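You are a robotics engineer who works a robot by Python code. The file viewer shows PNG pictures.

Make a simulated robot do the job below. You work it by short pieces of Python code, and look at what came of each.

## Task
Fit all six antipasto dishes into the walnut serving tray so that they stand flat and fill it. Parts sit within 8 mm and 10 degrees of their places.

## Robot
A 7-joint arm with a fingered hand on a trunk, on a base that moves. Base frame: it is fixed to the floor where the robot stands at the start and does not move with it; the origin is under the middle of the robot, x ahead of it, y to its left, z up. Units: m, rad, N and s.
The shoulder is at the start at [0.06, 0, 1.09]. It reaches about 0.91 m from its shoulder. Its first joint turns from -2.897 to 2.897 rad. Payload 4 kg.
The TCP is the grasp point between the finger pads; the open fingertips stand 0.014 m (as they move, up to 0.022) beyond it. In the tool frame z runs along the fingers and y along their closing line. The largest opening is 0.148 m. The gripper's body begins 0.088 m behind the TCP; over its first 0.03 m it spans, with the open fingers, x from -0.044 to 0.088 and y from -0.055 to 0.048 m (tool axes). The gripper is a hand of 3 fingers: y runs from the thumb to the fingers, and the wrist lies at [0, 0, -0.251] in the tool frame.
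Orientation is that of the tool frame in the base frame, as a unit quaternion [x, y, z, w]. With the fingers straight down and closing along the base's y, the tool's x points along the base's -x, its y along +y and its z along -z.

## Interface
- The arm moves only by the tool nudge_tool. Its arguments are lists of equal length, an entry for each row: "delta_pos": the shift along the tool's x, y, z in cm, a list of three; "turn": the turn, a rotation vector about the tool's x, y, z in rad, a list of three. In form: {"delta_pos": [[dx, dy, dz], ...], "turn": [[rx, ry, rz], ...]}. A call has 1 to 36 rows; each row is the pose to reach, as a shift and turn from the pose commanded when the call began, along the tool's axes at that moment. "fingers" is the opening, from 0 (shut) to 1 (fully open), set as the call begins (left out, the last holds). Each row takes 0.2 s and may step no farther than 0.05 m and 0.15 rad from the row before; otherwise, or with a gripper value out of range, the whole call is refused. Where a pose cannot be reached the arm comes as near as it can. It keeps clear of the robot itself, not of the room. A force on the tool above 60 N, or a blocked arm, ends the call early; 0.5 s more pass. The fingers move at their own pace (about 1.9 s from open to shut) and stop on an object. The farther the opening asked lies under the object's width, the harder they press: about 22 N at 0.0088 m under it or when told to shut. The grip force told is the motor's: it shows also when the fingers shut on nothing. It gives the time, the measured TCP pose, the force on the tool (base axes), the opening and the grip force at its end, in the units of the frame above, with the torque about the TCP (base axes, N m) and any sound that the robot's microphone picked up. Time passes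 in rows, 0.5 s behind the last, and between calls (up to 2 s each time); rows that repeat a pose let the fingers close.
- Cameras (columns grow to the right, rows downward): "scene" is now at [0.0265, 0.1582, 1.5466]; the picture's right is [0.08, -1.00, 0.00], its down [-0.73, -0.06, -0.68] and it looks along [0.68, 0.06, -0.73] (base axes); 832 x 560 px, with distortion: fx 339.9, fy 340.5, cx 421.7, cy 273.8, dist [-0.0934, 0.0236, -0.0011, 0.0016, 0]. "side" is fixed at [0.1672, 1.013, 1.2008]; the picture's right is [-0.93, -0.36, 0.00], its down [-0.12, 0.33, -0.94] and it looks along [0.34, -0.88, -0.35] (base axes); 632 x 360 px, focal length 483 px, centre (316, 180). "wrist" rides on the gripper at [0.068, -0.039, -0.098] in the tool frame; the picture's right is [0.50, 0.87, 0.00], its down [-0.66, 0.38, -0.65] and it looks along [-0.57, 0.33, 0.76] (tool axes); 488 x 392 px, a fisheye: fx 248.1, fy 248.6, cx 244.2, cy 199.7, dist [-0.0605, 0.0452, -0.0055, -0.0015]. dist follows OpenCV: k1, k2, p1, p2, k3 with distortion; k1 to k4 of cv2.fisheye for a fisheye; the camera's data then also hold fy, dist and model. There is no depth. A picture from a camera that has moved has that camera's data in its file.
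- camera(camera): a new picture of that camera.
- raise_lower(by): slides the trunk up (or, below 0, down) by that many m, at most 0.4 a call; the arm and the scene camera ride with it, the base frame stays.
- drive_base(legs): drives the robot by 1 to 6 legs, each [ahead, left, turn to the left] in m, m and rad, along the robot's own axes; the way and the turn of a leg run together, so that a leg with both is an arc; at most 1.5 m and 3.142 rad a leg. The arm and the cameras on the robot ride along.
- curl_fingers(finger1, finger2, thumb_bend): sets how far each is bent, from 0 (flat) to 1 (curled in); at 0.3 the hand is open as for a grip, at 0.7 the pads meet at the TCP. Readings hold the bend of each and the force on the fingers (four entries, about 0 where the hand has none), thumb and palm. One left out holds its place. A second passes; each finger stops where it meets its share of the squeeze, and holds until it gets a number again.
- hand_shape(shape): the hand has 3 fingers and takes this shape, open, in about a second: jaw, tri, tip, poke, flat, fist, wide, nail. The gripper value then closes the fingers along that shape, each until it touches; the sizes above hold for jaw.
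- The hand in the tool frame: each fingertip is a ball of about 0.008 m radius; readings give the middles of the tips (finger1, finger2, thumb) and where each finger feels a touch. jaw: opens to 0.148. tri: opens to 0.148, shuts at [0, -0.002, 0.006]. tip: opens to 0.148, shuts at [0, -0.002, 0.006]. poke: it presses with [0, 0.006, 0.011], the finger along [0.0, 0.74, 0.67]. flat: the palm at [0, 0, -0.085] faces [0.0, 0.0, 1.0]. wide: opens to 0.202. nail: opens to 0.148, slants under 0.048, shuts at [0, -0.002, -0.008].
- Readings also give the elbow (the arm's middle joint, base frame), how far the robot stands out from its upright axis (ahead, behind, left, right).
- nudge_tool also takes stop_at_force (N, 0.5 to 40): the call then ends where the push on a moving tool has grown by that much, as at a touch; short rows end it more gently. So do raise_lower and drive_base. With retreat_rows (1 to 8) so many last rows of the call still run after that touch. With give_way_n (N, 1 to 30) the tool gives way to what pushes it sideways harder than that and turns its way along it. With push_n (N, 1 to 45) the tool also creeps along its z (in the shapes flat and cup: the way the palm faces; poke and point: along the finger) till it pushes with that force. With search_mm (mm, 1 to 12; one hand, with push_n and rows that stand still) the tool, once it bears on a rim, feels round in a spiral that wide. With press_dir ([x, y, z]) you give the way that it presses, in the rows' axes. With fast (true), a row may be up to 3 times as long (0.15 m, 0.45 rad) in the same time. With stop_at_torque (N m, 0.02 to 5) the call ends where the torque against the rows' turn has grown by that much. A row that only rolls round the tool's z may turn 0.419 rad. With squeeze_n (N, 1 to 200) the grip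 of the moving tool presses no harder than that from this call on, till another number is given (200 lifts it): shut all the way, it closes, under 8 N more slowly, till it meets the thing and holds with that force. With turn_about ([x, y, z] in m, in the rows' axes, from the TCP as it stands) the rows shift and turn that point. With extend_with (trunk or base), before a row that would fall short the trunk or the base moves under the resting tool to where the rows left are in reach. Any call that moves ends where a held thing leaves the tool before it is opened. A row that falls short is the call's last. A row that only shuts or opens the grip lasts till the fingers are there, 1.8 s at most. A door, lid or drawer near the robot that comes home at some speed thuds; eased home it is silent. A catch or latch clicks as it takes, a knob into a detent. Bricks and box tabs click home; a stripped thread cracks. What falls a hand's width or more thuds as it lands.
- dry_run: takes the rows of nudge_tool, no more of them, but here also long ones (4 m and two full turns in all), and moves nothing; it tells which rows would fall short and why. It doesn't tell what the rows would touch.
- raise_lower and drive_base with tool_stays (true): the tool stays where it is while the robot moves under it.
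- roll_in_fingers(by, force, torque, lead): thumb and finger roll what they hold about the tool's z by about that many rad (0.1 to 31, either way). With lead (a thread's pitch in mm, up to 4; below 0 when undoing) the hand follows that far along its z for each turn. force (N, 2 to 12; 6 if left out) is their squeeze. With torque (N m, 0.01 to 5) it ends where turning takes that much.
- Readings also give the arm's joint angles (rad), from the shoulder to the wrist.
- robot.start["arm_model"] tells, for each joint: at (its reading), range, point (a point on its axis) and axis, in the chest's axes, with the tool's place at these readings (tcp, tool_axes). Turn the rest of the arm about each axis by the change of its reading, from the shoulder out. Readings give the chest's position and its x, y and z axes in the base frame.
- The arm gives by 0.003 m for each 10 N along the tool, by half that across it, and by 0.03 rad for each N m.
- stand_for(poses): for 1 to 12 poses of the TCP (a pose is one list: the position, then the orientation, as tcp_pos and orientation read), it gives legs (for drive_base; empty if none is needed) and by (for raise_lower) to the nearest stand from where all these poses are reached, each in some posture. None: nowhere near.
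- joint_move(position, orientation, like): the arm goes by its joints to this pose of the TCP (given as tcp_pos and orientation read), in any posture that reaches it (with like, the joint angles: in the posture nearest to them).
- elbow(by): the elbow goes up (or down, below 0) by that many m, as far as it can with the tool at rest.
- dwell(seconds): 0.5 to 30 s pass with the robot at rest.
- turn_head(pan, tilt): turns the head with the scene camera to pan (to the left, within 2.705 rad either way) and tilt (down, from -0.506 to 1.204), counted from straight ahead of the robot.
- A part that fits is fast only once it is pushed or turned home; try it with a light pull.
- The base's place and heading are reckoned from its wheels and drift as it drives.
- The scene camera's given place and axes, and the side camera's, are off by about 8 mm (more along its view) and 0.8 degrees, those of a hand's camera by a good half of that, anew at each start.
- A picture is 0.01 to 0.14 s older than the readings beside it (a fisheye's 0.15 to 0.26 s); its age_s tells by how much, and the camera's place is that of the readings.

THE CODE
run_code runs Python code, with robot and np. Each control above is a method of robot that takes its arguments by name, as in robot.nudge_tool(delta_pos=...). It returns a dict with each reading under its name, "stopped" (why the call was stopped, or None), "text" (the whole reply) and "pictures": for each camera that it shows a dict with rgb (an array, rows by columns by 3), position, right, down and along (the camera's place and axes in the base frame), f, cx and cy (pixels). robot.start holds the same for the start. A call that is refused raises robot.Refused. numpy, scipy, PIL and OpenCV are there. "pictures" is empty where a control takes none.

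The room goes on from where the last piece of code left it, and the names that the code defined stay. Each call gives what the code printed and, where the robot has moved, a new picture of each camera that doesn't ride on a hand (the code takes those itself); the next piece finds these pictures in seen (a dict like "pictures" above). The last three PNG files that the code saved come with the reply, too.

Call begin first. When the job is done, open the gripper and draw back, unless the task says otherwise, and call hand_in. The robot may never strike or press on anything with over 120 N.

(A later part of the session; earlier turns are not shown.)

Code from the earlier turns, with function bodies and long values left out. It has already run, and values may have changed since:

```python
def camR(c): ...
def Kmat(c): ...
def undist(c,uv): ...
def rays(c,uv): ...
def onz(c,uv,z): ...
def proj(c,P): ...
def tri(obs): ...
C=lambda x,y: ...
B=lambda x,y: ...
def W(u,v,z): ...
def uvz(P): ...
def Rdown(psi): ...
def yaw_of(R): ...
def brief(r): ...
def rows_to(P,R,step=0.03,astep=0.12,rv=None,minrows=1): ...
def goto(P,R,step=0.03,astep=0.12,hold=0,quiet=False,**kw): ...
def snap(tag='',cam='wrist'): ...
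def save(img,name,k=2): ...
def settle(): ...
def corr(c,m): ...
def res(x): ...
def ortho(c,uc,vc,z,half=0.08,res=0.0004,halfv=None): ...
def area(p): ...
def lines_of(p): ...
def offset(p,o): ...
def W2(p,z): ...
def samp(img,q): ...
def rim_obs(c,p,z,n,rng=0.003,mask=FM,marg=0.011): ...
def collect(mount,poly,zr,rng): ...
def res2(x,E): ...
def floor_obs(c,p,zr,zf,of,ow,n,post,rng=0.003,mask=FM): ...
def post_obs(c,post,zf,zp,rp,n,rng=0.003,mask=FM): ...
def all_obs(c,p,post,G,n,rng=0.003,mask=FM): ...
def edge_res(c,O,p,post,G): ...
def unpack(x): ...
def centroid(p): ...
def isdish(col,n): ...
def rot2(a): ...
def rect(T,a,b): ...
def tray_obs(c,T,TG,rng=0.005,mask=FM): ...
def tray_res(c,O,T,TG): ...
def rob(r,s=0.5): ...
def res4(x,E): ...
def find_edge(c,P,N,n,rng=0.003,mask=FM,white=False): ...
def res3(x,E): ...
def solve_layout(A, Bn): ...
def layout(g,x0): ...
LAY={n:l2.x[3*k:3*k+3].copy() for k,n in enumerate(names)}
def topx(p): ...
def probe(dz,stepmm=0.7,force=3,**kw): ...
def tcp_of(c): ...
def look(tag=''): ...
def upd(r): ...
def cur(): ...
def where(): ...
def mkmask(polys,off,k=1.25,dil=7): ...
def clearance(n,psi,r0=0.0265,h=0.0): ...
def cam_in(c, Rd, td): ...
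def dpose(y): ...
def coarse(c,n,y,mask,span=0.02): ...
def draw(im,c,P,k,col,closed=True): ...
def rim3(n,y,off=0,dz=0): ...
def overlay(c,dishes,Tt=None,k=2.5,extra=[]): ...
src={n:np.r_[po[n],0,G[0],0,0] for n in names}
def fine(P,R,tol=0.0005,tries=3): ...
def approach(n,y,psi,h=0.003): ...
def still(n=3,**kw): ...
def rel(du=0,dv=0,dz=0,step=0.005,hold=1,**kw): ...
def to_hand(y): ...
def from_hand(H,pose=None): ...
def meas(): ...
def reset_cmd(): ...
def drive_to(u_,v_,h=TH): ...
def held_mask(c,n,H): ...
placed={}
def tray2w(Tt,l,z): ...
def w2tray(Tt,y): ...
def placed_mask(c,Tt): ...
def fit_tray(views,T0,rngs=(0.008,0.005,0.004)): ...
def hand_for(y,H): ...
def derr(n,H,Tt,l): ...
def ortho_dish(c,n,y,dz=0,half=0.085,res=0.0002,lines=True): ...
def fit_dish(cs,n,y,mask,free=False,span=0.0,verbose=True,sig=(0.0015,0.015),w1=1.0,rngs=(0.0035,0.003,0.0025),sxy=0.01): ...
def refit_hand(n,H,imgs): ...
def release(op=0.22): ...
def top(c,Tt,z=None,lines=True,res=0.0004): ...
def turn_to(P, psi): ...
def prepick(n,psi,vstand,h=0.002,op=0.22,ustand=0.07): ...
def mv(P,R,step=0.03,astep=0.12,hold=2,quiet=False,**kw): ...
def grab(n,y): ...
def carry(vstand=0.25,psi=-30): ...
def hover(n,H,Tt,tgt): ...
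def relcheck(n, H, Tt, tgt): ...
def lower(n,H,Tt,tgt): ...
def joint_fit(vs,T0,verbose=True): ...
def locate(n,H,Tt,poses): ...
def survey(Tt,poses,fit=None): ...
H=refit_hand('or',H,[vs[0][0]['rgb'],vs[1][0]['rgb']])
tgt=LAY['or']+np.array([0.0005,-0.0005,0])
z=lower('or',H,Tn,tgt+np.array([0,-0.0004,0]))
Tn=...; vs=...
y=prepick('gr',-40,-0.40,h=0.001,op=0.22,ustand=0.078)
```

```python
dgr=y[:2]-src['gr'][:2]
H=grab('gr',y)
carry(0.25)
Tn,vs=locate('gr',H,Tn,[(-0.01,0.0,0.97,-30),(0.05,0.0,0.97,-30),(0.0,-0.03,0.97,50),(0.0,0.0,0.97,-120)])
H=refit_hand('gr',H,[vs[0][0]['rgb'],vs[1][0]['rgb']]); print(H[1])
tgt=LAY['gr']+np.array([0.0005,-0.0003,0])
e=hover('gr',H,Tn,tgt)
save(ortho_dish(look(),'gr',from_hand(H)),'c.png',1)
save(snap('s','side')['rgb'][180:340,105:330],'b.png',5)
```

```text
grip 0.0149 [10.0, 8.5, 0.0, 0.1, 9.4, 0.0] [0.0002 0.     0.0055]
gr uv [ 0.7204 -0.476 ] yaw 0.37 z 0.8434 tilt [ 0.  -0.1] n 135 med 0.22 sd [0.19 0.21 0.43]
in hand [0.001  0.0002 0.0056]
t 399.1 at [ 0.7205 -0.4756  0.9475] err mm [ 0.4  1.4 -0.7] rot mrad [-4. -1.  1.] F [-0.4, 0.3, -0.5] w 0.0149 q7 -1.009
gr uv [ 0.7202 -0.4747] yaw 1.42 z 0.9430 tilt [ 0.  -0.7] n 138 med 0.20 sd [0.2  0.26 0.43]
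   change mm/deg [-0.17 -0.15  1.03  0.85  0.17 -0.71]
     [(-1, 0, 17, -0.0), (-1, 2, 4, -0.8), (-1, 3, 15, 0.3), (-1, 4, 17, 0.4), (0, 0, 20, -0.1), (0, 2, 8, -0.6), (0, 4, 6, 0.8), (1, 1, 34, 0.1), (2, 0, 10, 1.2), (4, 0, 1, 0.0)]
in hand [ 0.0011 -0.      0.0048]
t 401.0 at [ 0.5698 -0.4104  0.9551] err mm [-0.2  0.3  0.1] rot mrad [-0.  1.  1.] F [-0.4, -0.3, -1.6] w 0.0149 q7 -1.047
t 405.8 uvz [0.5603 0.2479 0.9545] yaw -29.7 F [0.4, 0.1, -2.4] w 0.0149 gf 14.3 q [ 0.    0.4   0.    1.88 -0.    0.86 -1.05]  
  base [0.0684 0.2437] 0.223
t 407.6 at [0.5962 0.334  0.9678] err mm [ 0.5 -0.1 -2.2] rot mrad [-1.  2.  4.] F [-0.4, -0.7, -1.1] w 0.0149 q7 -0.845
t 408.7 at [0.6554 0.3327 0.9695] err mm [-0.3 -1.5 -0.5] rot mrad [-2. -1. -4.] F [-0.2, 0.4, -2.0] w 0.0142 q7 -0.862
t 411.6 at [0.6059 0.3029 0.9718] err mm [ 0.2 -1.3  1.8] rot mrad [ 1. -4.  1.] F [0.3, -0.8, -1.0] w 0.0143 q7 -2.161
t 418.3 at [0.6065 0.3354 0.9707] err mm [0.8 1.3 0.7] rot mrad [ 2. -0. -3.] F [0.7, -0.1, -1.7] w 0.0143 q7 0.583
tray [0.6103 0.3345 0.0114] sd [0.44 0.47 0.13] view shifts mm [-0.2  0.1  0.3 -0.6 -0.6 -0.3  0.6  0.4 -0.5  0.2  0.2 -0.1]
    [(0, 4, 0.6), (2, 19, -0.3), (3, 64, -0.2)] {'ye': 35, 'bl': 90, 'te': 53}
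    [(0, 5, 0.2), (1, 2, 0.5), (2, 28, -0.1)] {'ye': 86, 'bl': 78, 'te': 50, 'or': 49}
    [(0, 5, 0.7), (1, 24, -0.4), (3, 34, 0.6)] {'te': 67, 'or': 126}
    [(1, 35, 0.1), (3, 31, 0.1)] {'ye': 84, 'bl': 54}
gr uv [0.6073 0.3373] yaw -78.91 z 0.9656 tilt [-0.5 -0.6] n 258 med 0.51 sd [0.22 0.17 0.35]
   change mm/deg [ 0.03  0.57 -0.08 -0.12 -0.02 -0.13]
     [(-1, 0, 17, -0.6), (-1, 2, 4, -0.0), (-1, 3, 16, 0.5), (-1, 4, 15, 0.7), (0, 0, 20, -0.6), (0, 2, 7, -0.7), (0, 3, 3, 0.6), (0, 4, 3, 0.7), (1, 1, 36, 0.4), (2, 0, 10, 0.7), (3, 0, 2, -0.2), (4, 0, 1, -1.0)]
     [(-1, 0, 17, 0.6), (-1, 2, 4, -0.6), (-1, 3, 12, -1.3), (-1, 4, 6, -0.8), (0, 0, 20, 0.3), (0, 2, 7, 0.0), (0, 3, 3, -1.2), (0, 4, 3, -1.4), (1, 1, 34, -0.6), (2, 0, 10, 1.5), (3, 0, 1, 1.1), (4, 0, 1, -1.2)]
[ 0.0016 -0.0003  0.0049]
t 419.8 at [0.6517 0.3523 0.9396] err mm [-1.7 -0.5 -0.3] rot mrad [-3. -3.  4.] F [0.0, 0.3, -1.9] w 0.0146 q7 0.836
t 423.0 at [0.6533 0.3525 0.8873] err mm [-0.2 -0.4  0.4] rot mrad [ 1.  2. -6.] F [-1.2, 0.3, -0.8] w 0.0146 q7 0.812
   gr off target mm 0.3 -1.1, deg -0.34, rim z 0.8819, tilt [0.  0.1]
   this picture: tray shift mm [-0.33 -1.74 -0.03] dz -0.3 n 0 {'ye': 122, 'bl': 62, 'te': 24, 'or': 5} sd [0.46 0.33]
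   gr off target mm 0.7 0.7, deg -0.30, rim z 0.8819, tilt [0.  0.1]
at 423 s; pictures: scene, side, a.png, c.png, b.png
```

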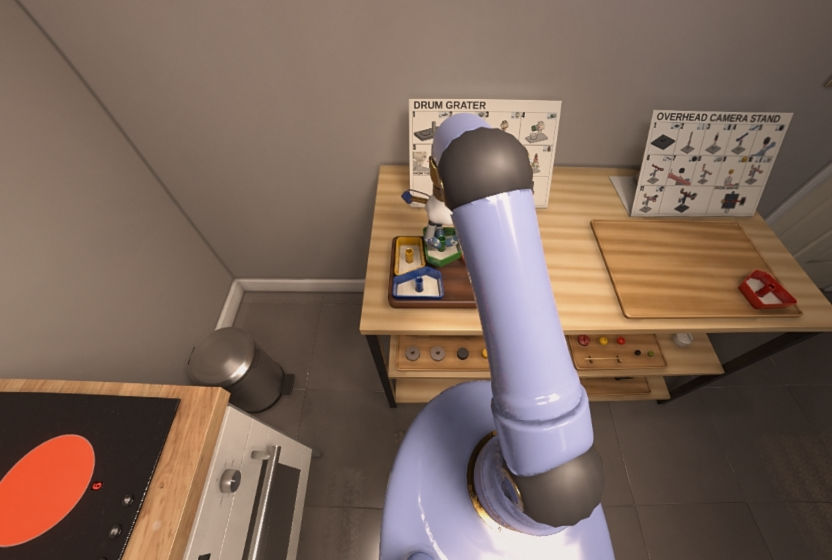

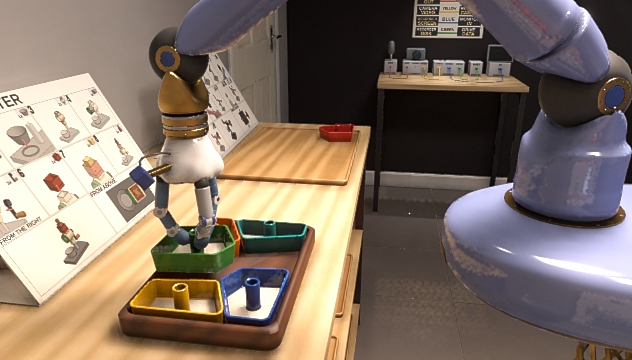

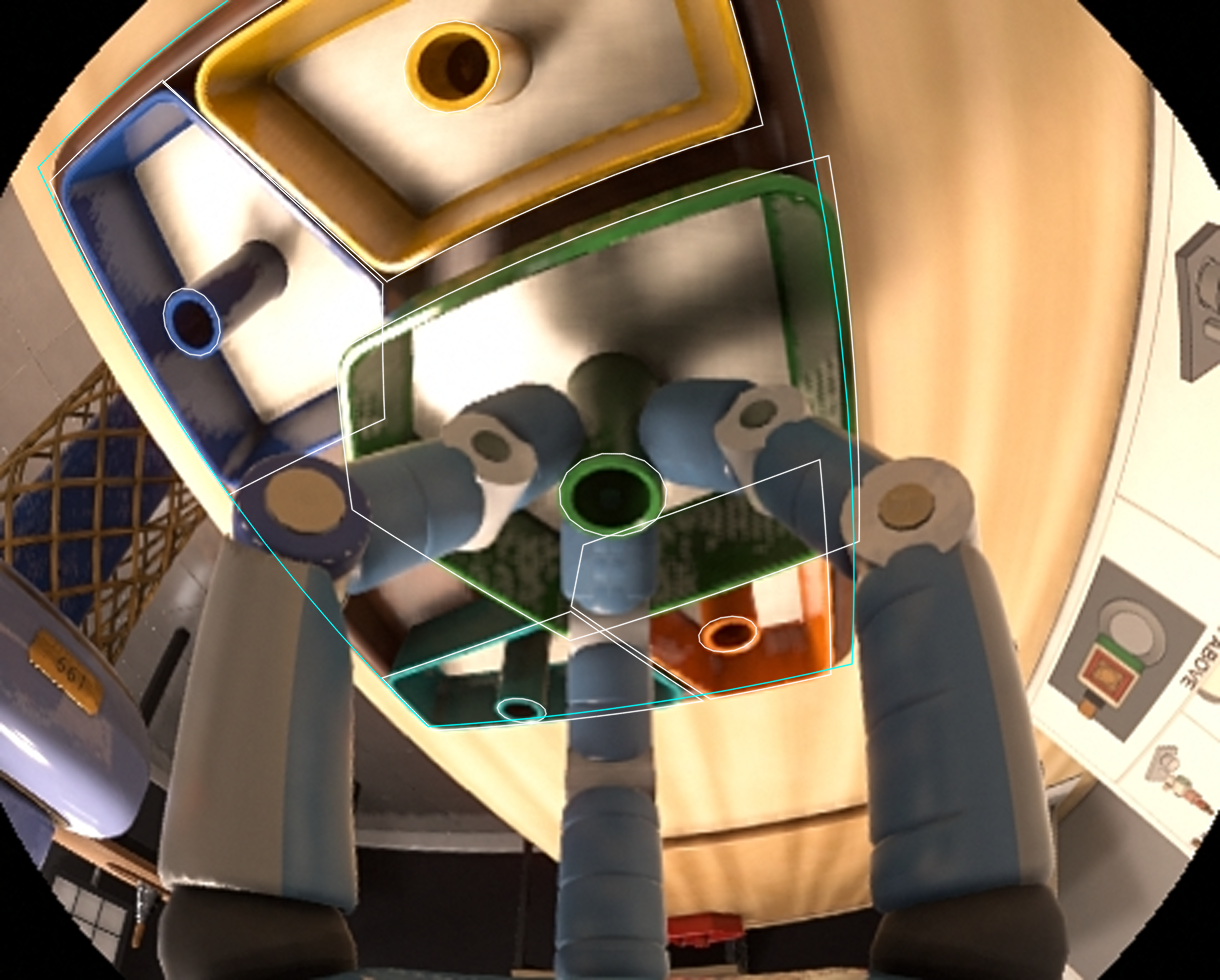

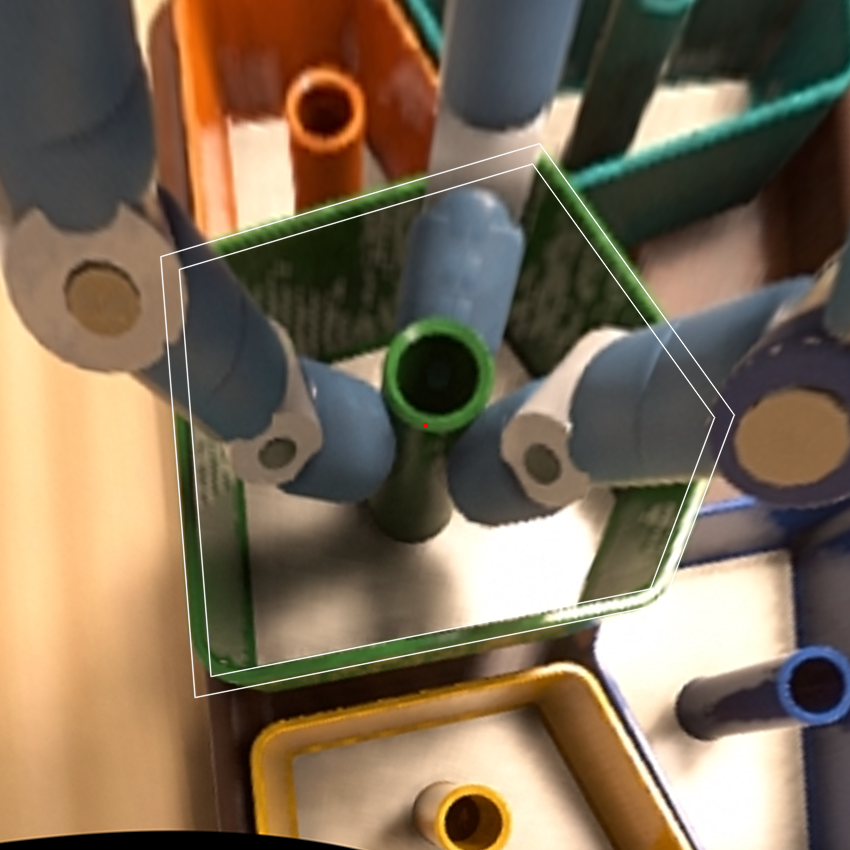

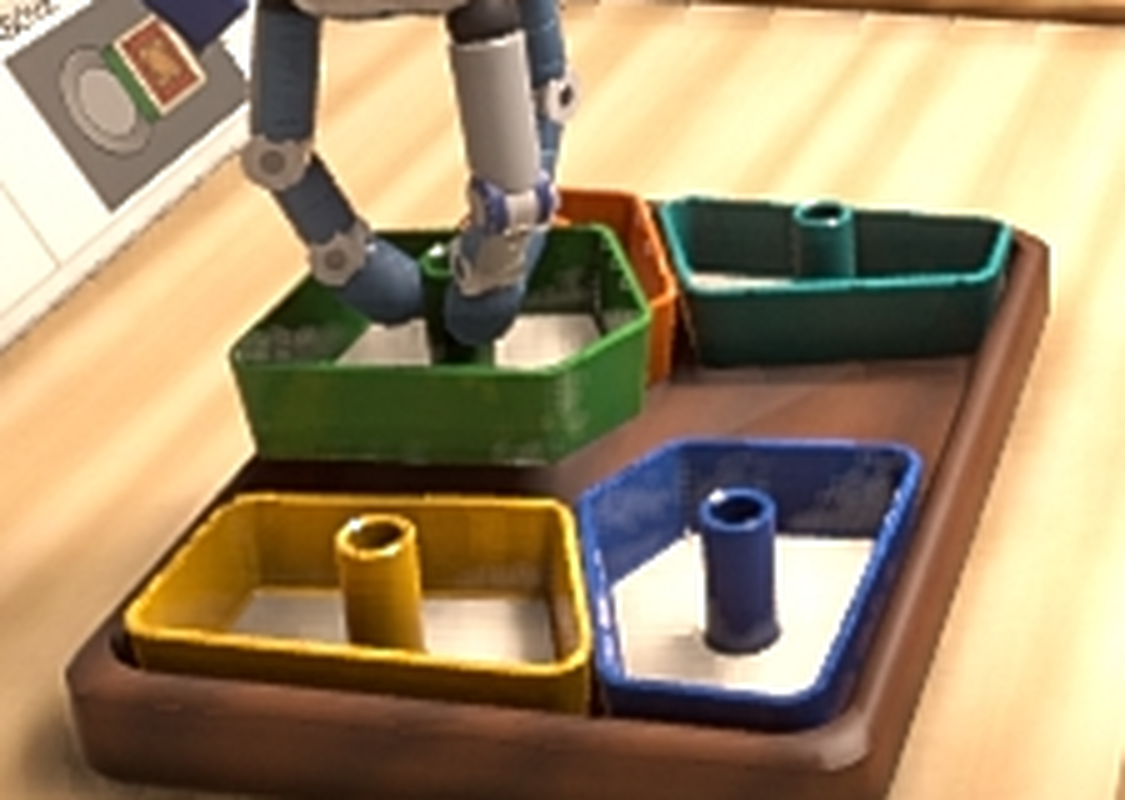

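```python
z=lower('gr',H,Tn,tgt+np.array([-0.0002,-0.0004,0]))
if z<0.8455:
    placed['gr']=w2tray(Tn,from_hand(H,meas())); release(0.22)
    Tn,vs=survey(Tn,[(0.02,-0.02,0.97,-120),(-0.04,0.0,0.97,-210),(0.03,0.0,0.98,-30),(0.0,0.02,0.97,50)])
```

```text
t 427.3 at [0.6529 0.3522 0.8538] err mm [-0.4 -0.2 -0.1] rot mrad [1. 1. 3.] F [-0.9, 0.3, -0.1] w 0.0154 q7 0.792
   gr off target mm -0.5 -0.0, deg 0.19, rim z 0.8493, tilt [0.  0.1]
t 430.5 uvz [0.6542 0.3526 0.848 ] yaw -135.5 F [0.0, 0.6, -0.5] w 0.0148 gf 14.0 q [-0.36  0.86 -0.26  1.48  0.29  0.85  0.79] STOP stopped in row 14: the force on the tool changed by as much as was asked; the commanded pose now lies on the row's line, as far along as the tool got
   gr off target mm 0.3 1.4, deg 0.11, rim z 0.8429, tilt [0. 0.]
[0.1, 0.6, -0.3] [0.02, -0.01, 0.02]
   this picture: tray shift mm [-0.43 -0.04  0.11] dz 0.3 n [ 0 21  0  0] {'ye': 72, 'bl': 65, 'te': 19, 'or': 74} sd [0.26 0.41]
   gr off target mm 0.8 1.3, deg 0.01, rim z 0.8430, tilt [0. 0.]
rim z 0.8429962249369033
open 0.0327 [0.5, 0.1, -0.1] [0.0, 0.0, 0.0, 0.0, 0.0, 0.1]
t 436.6 at [0.6544 0.3536 0.9379] err mm [ 0.9  0.7 -0.2] rot mrad [0. 1. 3.] F [0.7, 0.6, -0.7] w 0.0327 q7 0.826
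t 437.9 at [0.6313 0.3135 0.97  ] err mm [ 1. -1. -0.] rot mrad [-0. -3. -3.] F [0.3, -0.3, 0.3] w 0.0327 q7 0.536
t 441.1 at [0.5704 0.3354 0.9706] err mm [0.2 0.9 0.6] rot mrad [ 4.  3. -3.] F [0.1, -0.6, 0.5] w 0.0327 q7 2.021
t 447.8 at [0.639  0.3339 0.9809] err mm [-1.2 -0.6  0.9] rot mrad [-6. -1. -1.] F [-0.4, 0.8, -0.8] w 0.0327 q7 -0.843
t 450.7 at [0.6099 0.354  0.971 ] err mm [-0.4 -0.5  1. ] rot mrad [ 3. -2. -0.] F [-0.1, -0.5, -0.2] w 0.0327 q7 -2.044
tray [0.6097 0.3334 0.0127] sd [0.44 0.48 0.13] view shifts mm [ 0.   0.2  0.   0.1  0.3  0.2 -0.  -0.   0.1 -0.1 -0.5 -0.7]
    [(1, 37, -0.1), (3, 44, 0.1)] {'ye': 7, 'bl': 29, 'te': 8, 'or': 77, 'gr': 105}
    [(0, 4, -0.2), (2, 20, -0.3), (3, 11, 0.2)] {'ye': 113, 'bl': 62, 'te': 20, 'or': 56, 'gr': 78}
    [(0, 7, 1.1), (1, 7, 0.3), (2, 27, -0.2)] {'ye': 50, 'bl': 84, 'te': 95, 'or': 49, 'gr': 72}
    [(1, 43, -0.1), (3, 37, 0.2)] {'ye': 7, 'bl': 66, 'te': 4, 'or': 99, 'gr': 123}
ye uv [0.6434 0.4359] yaw -158.67 z 0.8450 tilt [-0.2 -0. ] n 175 med 0.34 sd [0.43 0.6  0.68]
   ye vs layout: mm -1.5 -1.4 deg 0.18
bl uv [0.5542 0.409 ] yaw 140.04 z 0.8435 tilt [-0.2  0.2] n 262 med 0.30 sd [0.28 0.41 0.63]
   bl vs layout: mm 0.5 0.8 deg -1.49
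te uv [0.5781 0.2234] yaw 110.24 z 0.8431 tilt [-0.2  0. ] n 125 med 0.25 sd [0.43 0.8  0.94]
   te vs layout: mm -0.8 -0.9 deg -0.77
or uv [0.6659 0.256 ] yaw -38.83 z 0.8455 tilt [-0.1 -0.3] n 373 med 0.37 sd [0.31 0.34 0.44]
   or vs layout: mm -0.6 1.3 deg -0.30
gr uv [0.6536 0.353 ] yaw -94.73 z 0.8447 tilt [-0.6  0.1] n 520 med 0.42 sd [0.23 0.21 0.44]
   gr vs layout: mm 0.4 -0.4 deg -0.50
at 451 s; pictures: scene, side, a.png, b.png, c.png
```

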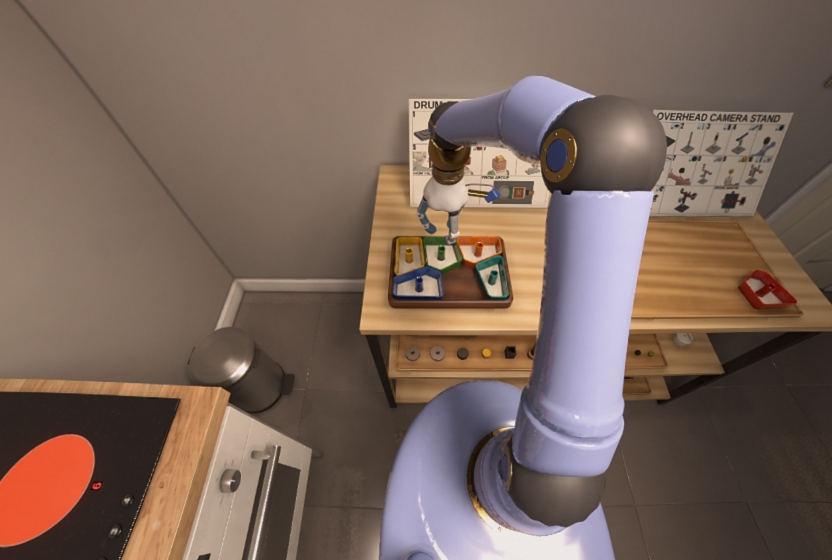

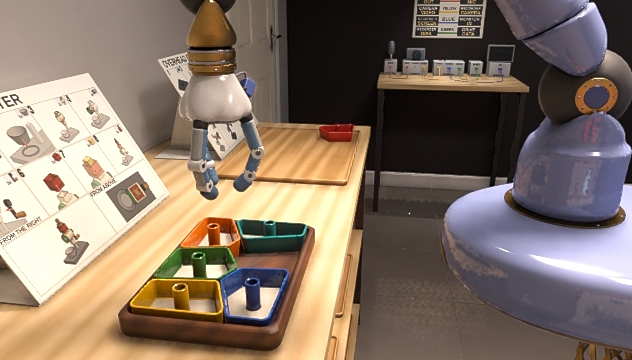

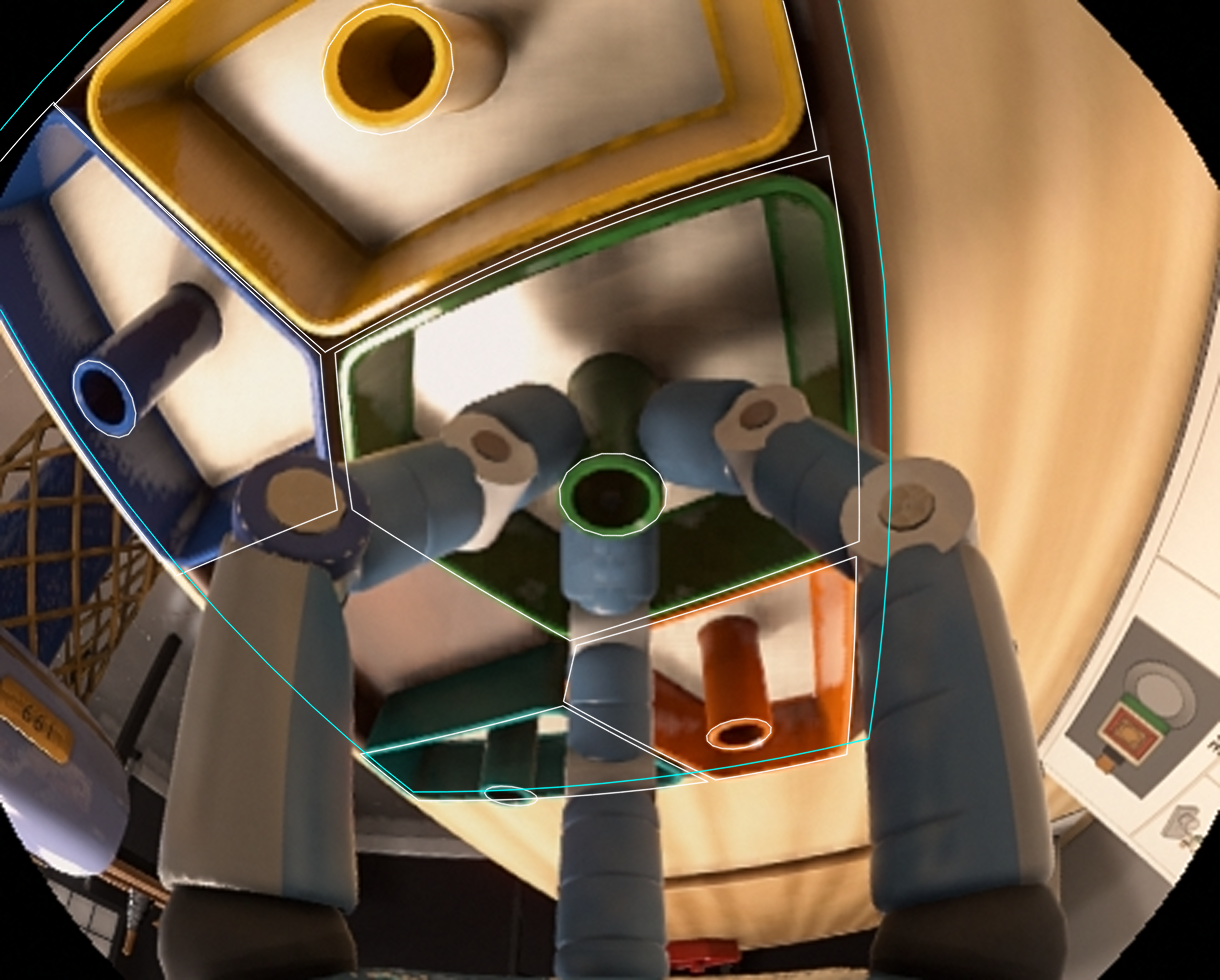

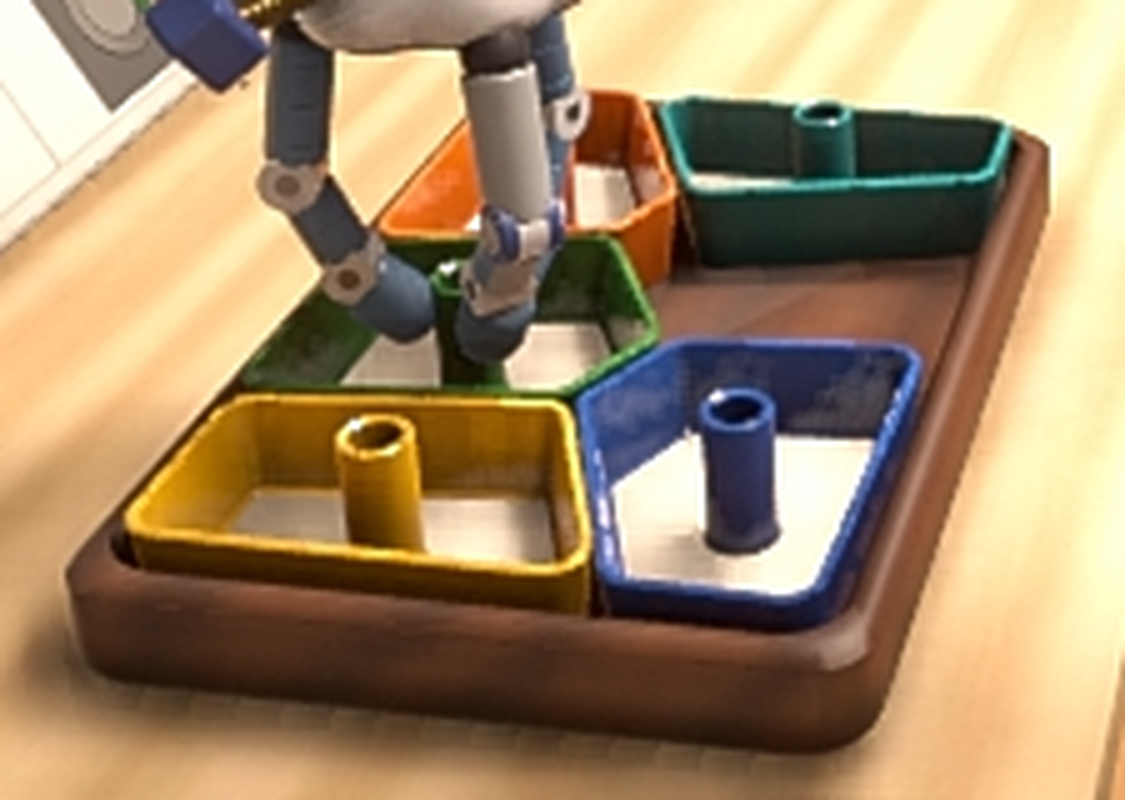

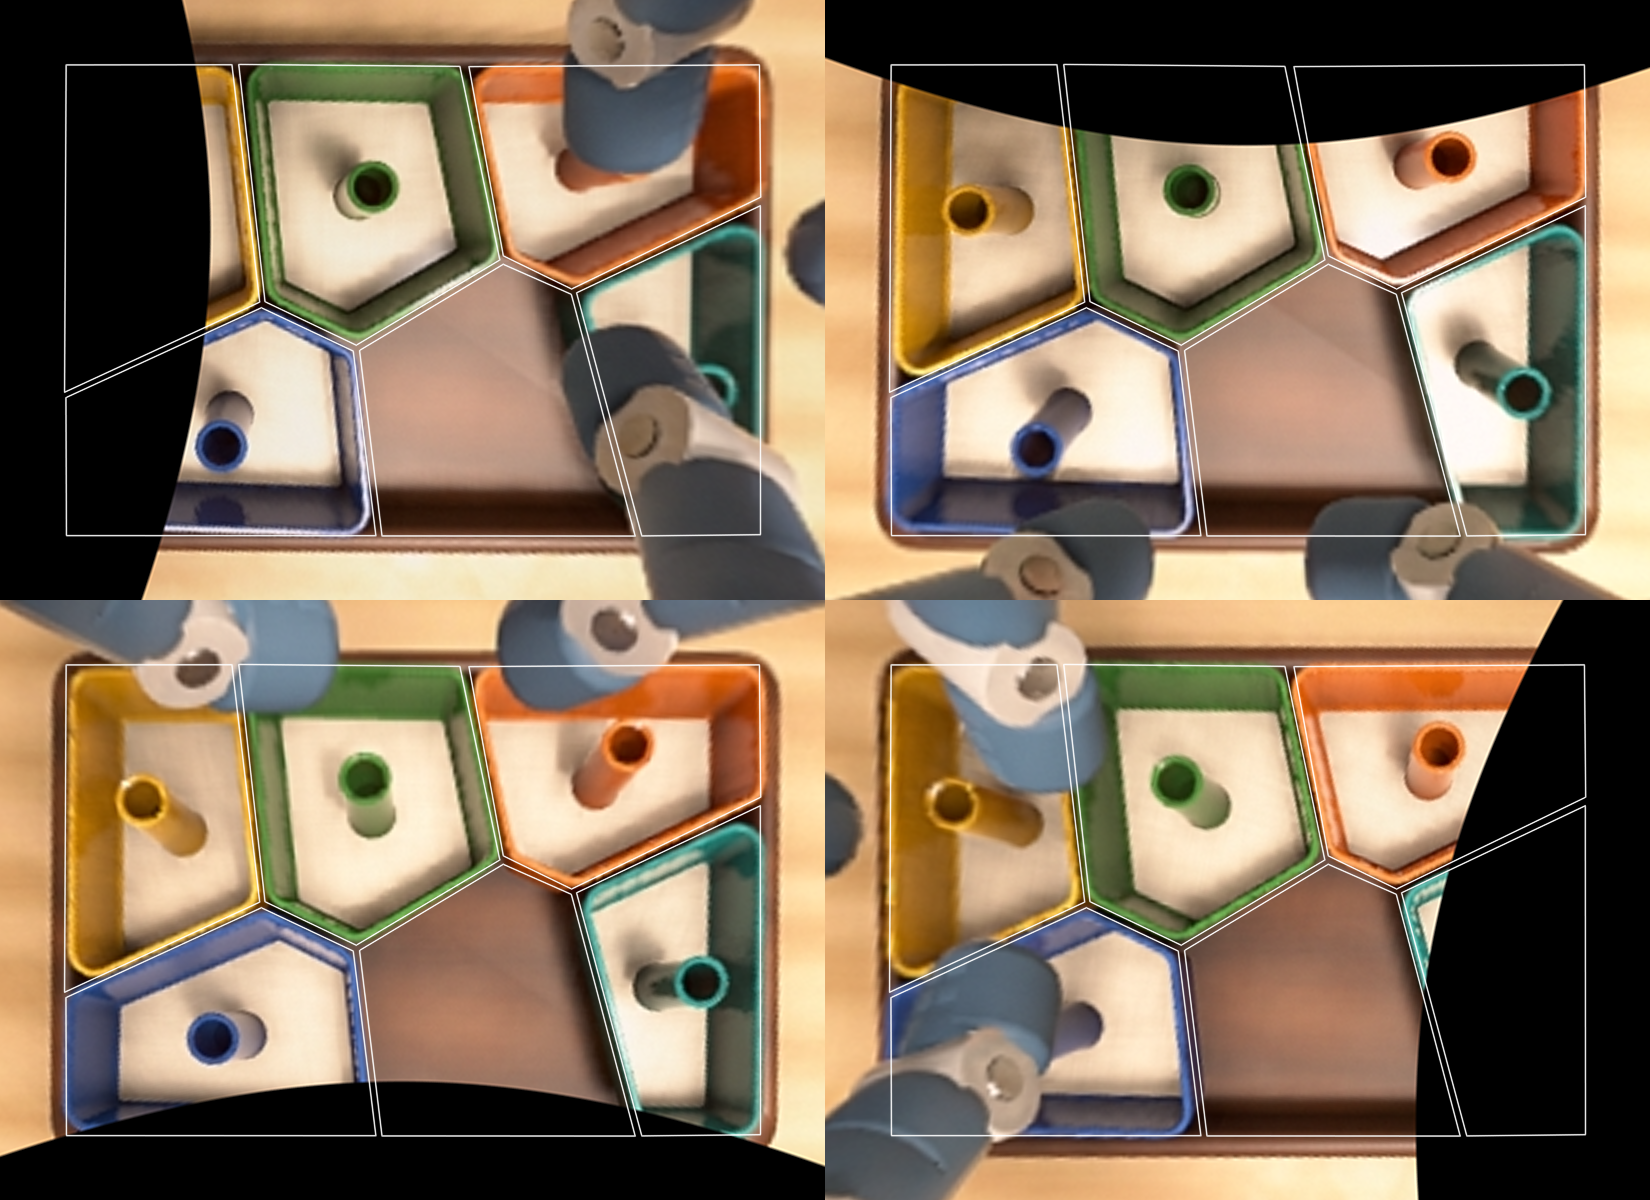

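```python
src['re'][:2]+=dgr
y=prepick('re',-140,-0.36,h=0.001,op=0.22,ustand=0.065)
save(snap('s','side')['rgb'][70:180,260:400],'b.png',6)
```

```text
t 457.2 at [0.57   0.3169 0.9597] err mm [-0.  -0.3 -0.3] rot mrad [ 1. -5.  0.] F [-0.1, -0.1, 0.0] w 0.0327 q7 0.874
t 461.4 uvz [ 0.5656 -0.2922  0.9602] yaw -139.9 F [0.7, 0.0, -1.0] w 0.0327 gf 0.1 q [-0.43  0.44 -0.35  1.82  0.19  0.9   0.87]  
  base [ 0.0653 -0.3591] 0.225
t 463.8 at [ 0.544  -0.4794  0.9228] err mm [ 0.5  0.4 -2.2] rot mrad [ 2. -3.  1.] F [-0.3, -0.5, 0.6] w 0.0327 q7 0.387
re uv [ 0.5441 -0.4879] yaw 0.88 z 0.8412 tilt [-0.  0.] n 162 med 0.16 sd [0.22 0.25 0.46]
t 465.4 at [ 0.5436 -0.4872  0.8954] err mm [-0.5  0.7  0.4] rot mrad [ 1.  3. -1.] F [-0.8, -0.3, -0.6] w 0.0327 q7 0.353
re uv [ 0.5422 -0.4869] yaw 0.73 z 0.8412 tilt [-0.  0.] n 153 med 0.18 sd [0.21 0.23 0.48]
t 466.6 at [ 0.5426 -0.4872  0.8732] err mm [ 0.4 -0.3  0.2] rot mrad [ 0.  3. -1.] F [0.4, 0.0, 0.1] w 0.0327 q7 0.333
re uv [ 0.5432 -0.4873] yaw -0.06 z 0.8412 tilt [-0.  0.] n 377 med 0.59 sd [0.16 0.19 0.37]
t 469.0 at [ 0.5437 -0.4883  0.8495] err mm [ 0.5 -1.   1.4] rot mrad [ 0.  2. -1.] F [0.5, -0.1, 0.2] w 0.0327 q7 0.314
[0.1, 0.0, 0.0, 0.0, 0.1, 0.0]
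re uv [ 0.5432 -0.4892] yaw -0.64 z 0.8412 tilt [-0.  0.] n 102 med 0.58 sd [0.24 0.34 0.57]
at 469 s; pictures: scene, side, a.png, b.png
```

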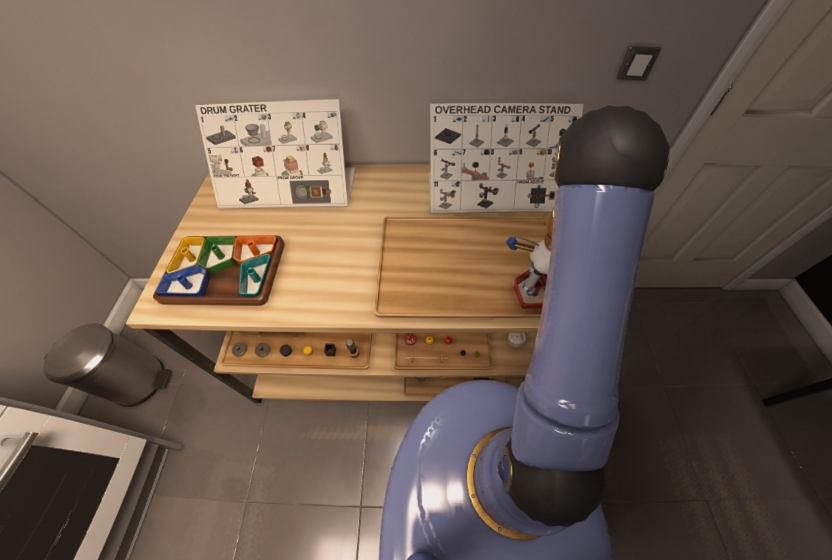

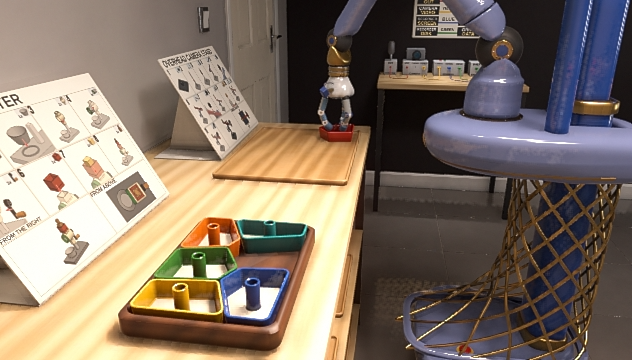

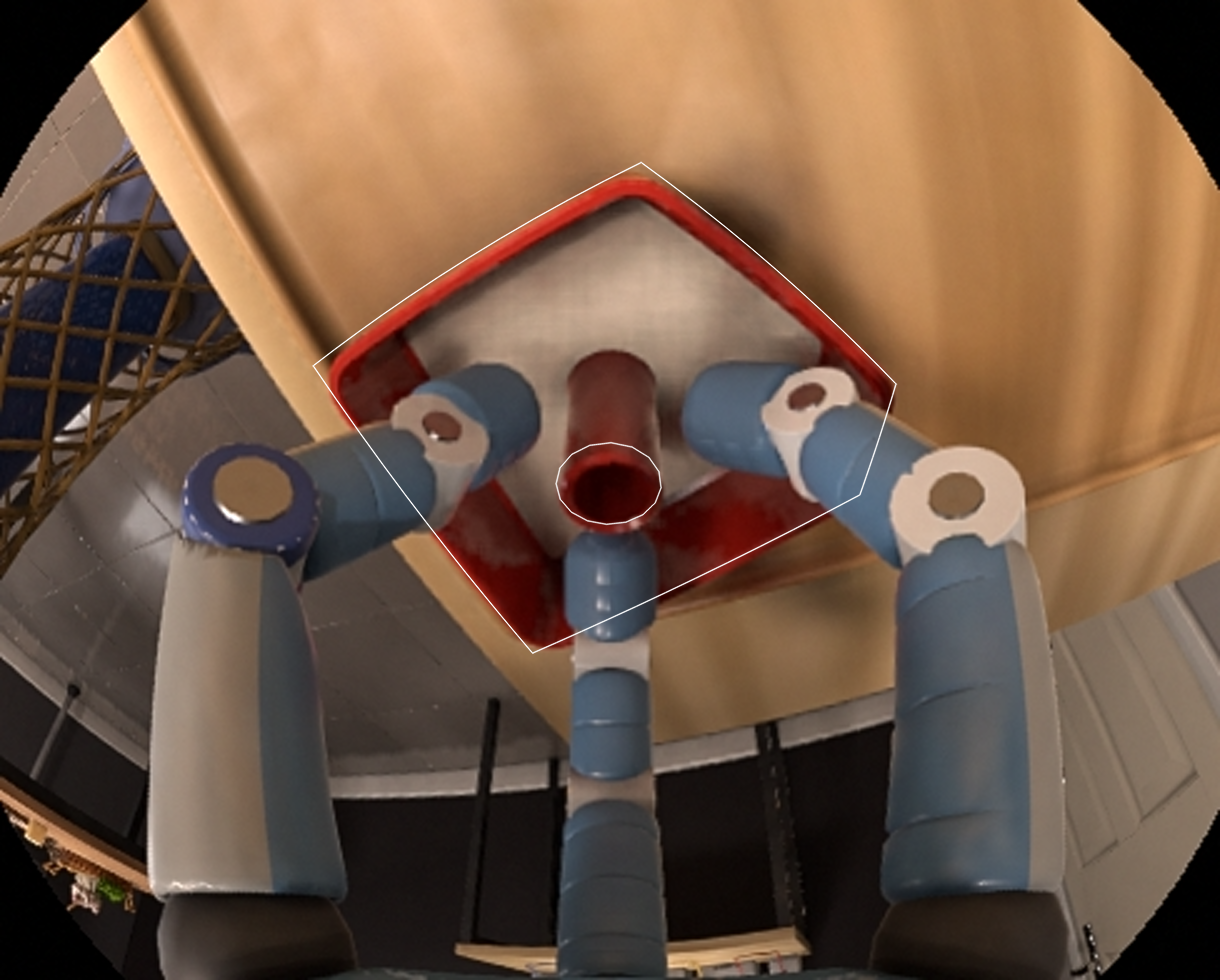

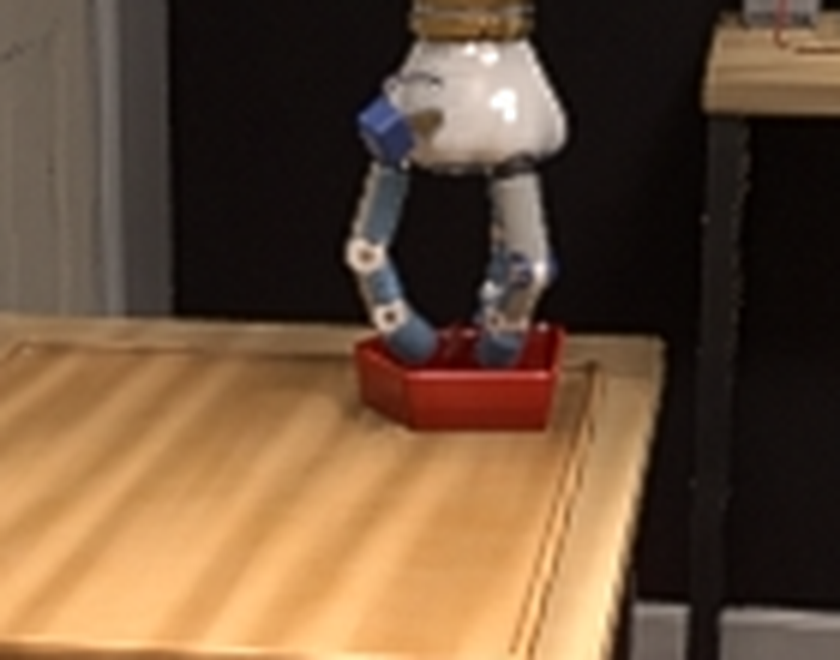

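```python
y[1]-=0.001
H=grab('re',y)
carry(0.25)
Tn,vs=locate('re',H,Tn,[(-0.01,0.0,0.97,-30),(0.05,0.0,0.97,-30),(-0.02,-0.03,0.97,50),(-0.02,0.0,0.97,-120)])
H=refit_hand('re',H,[vs[0][0]['rgb'],vs[1][0]['rgb']]); print(H[1])
tgt=LAY['re']+np.array([-0.0003,0.0,-0.004])
e=hover('re',H,Tn,tgt)
save(ortho_dish(look(),'re',from_hand(H)),'c.png',1)
save(snap('s','side')['rgb'][180:340,105:330],'b.png',5)
```

```text
grip 0.0159 [9.1, 8.5, 0.0, 0.0, 9.4, 0.0] [-0.0006 -0.0003  0.0052]
re uv [ 0.5429 -0.4889] yaw -2.34 z 0.8425 tilt [-0. -0.] n 87 med 0.21 sd [0.24 0.39 0.45]
in hand [-0.0003  0.0001  0.0071]
t 475.1 at [ 0.545  -0.4868  0.9483] err mm [ 1.7  0.7 -0.1] rot mrad [ 1.  0. -0.] F [0.0, 0.1, -1.4] w 0.0159 q7 0.4
re uv [ 0.5447 -0.4863] yaw -1.55 z 0.9424 tilt [-0.2  0. ] n 94 med 0.23 sd [0.32 0.44 0.48]
   change mm/deg [-0.13  0.32  0.77  0.63 -0.18  0.11]
     [(-1, 1, 20, 0.1), (-1, 2, 15, 0.4), (0, 1, 15, 0.2), (0, 2, 1, 0.6), (0, 4, 25, 0.0), (2, 0, 10, 1.2), (3, 0, 1, -1.0), (4, 0, 1, 0.7)]
in hand [-0.0002 -0.0003  0.0064]
t 479.1 at [ 0.5704 -0.3598  0.9534] err mm [ 0.4 -1.  -1.6] rot mrad [-2.  2. -4.] F [-0.1, 0.8, -1.0] w 0.0163 q7 -1.005
t 483.6 uvz [0.5708 0.2522 0.9544] yaw -30.1 F [-0.3, 0.5, -1.0] w 0.0163 gf 14.0 q [ 0.06  0.43  0.07  1.83 -0.04  0.88 -1.  ]  
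  base [0.0653 0.2502] 0.222
t 485.1 at [0.5987 0.3325 0.9711] err mm [-1.  -0.9  1.1] rot mrad [-4.  2. -4.] F [0.6, 0.7, -1.4] w 0.0161 q7 -0.822
t 486.2 at [0.6594 0.3346 0.9699] err mm [-0.3  1.1 -0.1] rot mrad [ 5. -1. -2.] F [0.3, -1.0, -2.0] w 0.0155 q7 -0.848
t 489.3 at [0.5898 0.303  0.971 ] err mm [ 0.1 -0.5  1. ] rot mrad [-1.  2.  1.] F [1.0, -0.8, -0.3] w 0.0156 q7 -2.14
t 495.3 at [0.5905 0.3321 0.9706] err mm [ 0.8 -1.3  0.6] rot mrad [3. 2. 3.] F [-0.3, -0.4, -2.1] w 0.0155 q7 0.609
tray [0.6081 0.3289 0.0151] sd [0.43 0.48 0.12] view shifts mm [ 0.2 -0.2 -0.1 -0.1 -0.1 -0.1  0.6 -0.1 -0.3 -0.6  0.5 -0.3]
    [(0, 8, 0.8), (2, 28, -0.2), (3, 49, 0.0)] {'ye': 37, 'bl': 150, 'te': 55}
    [(0, 15, 0.4), (2, 34, -0.4)] {'ye': 86, 'bl': 60, 'te': 54, 'or': 45, 'gr': 35}
    [(0, 5, 0.7), (1, 26, -0.3), (3, 31, 0.3)] {'te': 75, 'or': 25}
    [(1, 38, -0.3), (3, 28, 0.1)] {'ye': 53, 'bl': 73, 'gr': 96}
re uv [0.59   0.3328] yaw 17.59 z 0.9642 tilt [-0.1  0. ] n 167 med 0.62 sd [0.35 0.37 0.51]
   change mm/deg [-0.12 -0.13 -1.03  0.21 -0.1  -0.02]
     [(-1, 1, 19, -0.8), (-1, 2, 12, -0.5), (0, 1, 14, 0.2), (0, 2, 1, 0.1), (0, 4, 23, 0.0), (2, 0, 10, 1.5), (3, 0, 1, -1.4)]
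     [(-1, 1, 16, 1.0), (-1, 2, 16, 0.9), (0, 1, 9, -1.5), (0, 2, 2, 0.9), (0, 4, 25, -0.5), (2, 0, 11, 1.2), (3, 0, 1, -1.0), (4, 0, 1, 1.1)]
[-0.0004 -0.0003  0.0062]
t 496.4 at [0.5623 0.2965 0.9416] err mm [ 0.3 -1.   0.3] rot mrad [-2. -1.  1.] F [-0.7, 0.1, -1.0] w 0.0155 q7 0.836
t 498.8 at [0.5616 0.297  0.8879] err mm [-0.4 -0.5 -0.3] rot mrad [0. 1. 2.] F [-0.3, -0.1, -1.4] w 0.0155 q7 0.796
   re off target mm -0.1 -0.1, deg 0.11, rim z 0.8816, tilt [0. 0.]
   this picture: tray shift mm [ 0.4  -1.41 -0.01] dz -0.2 n [ 0 13  0 23] {'bl': 85, 'te': 8, 'or': 23, 'gr': 132} sd [0.24 0.32]
   re off target mm -0.4 1.4, deg 0.11, rim z 0.8816, tilt [0. 0.]
at 499 s; pictures: scene, side, a.png, c.png, b.png
```

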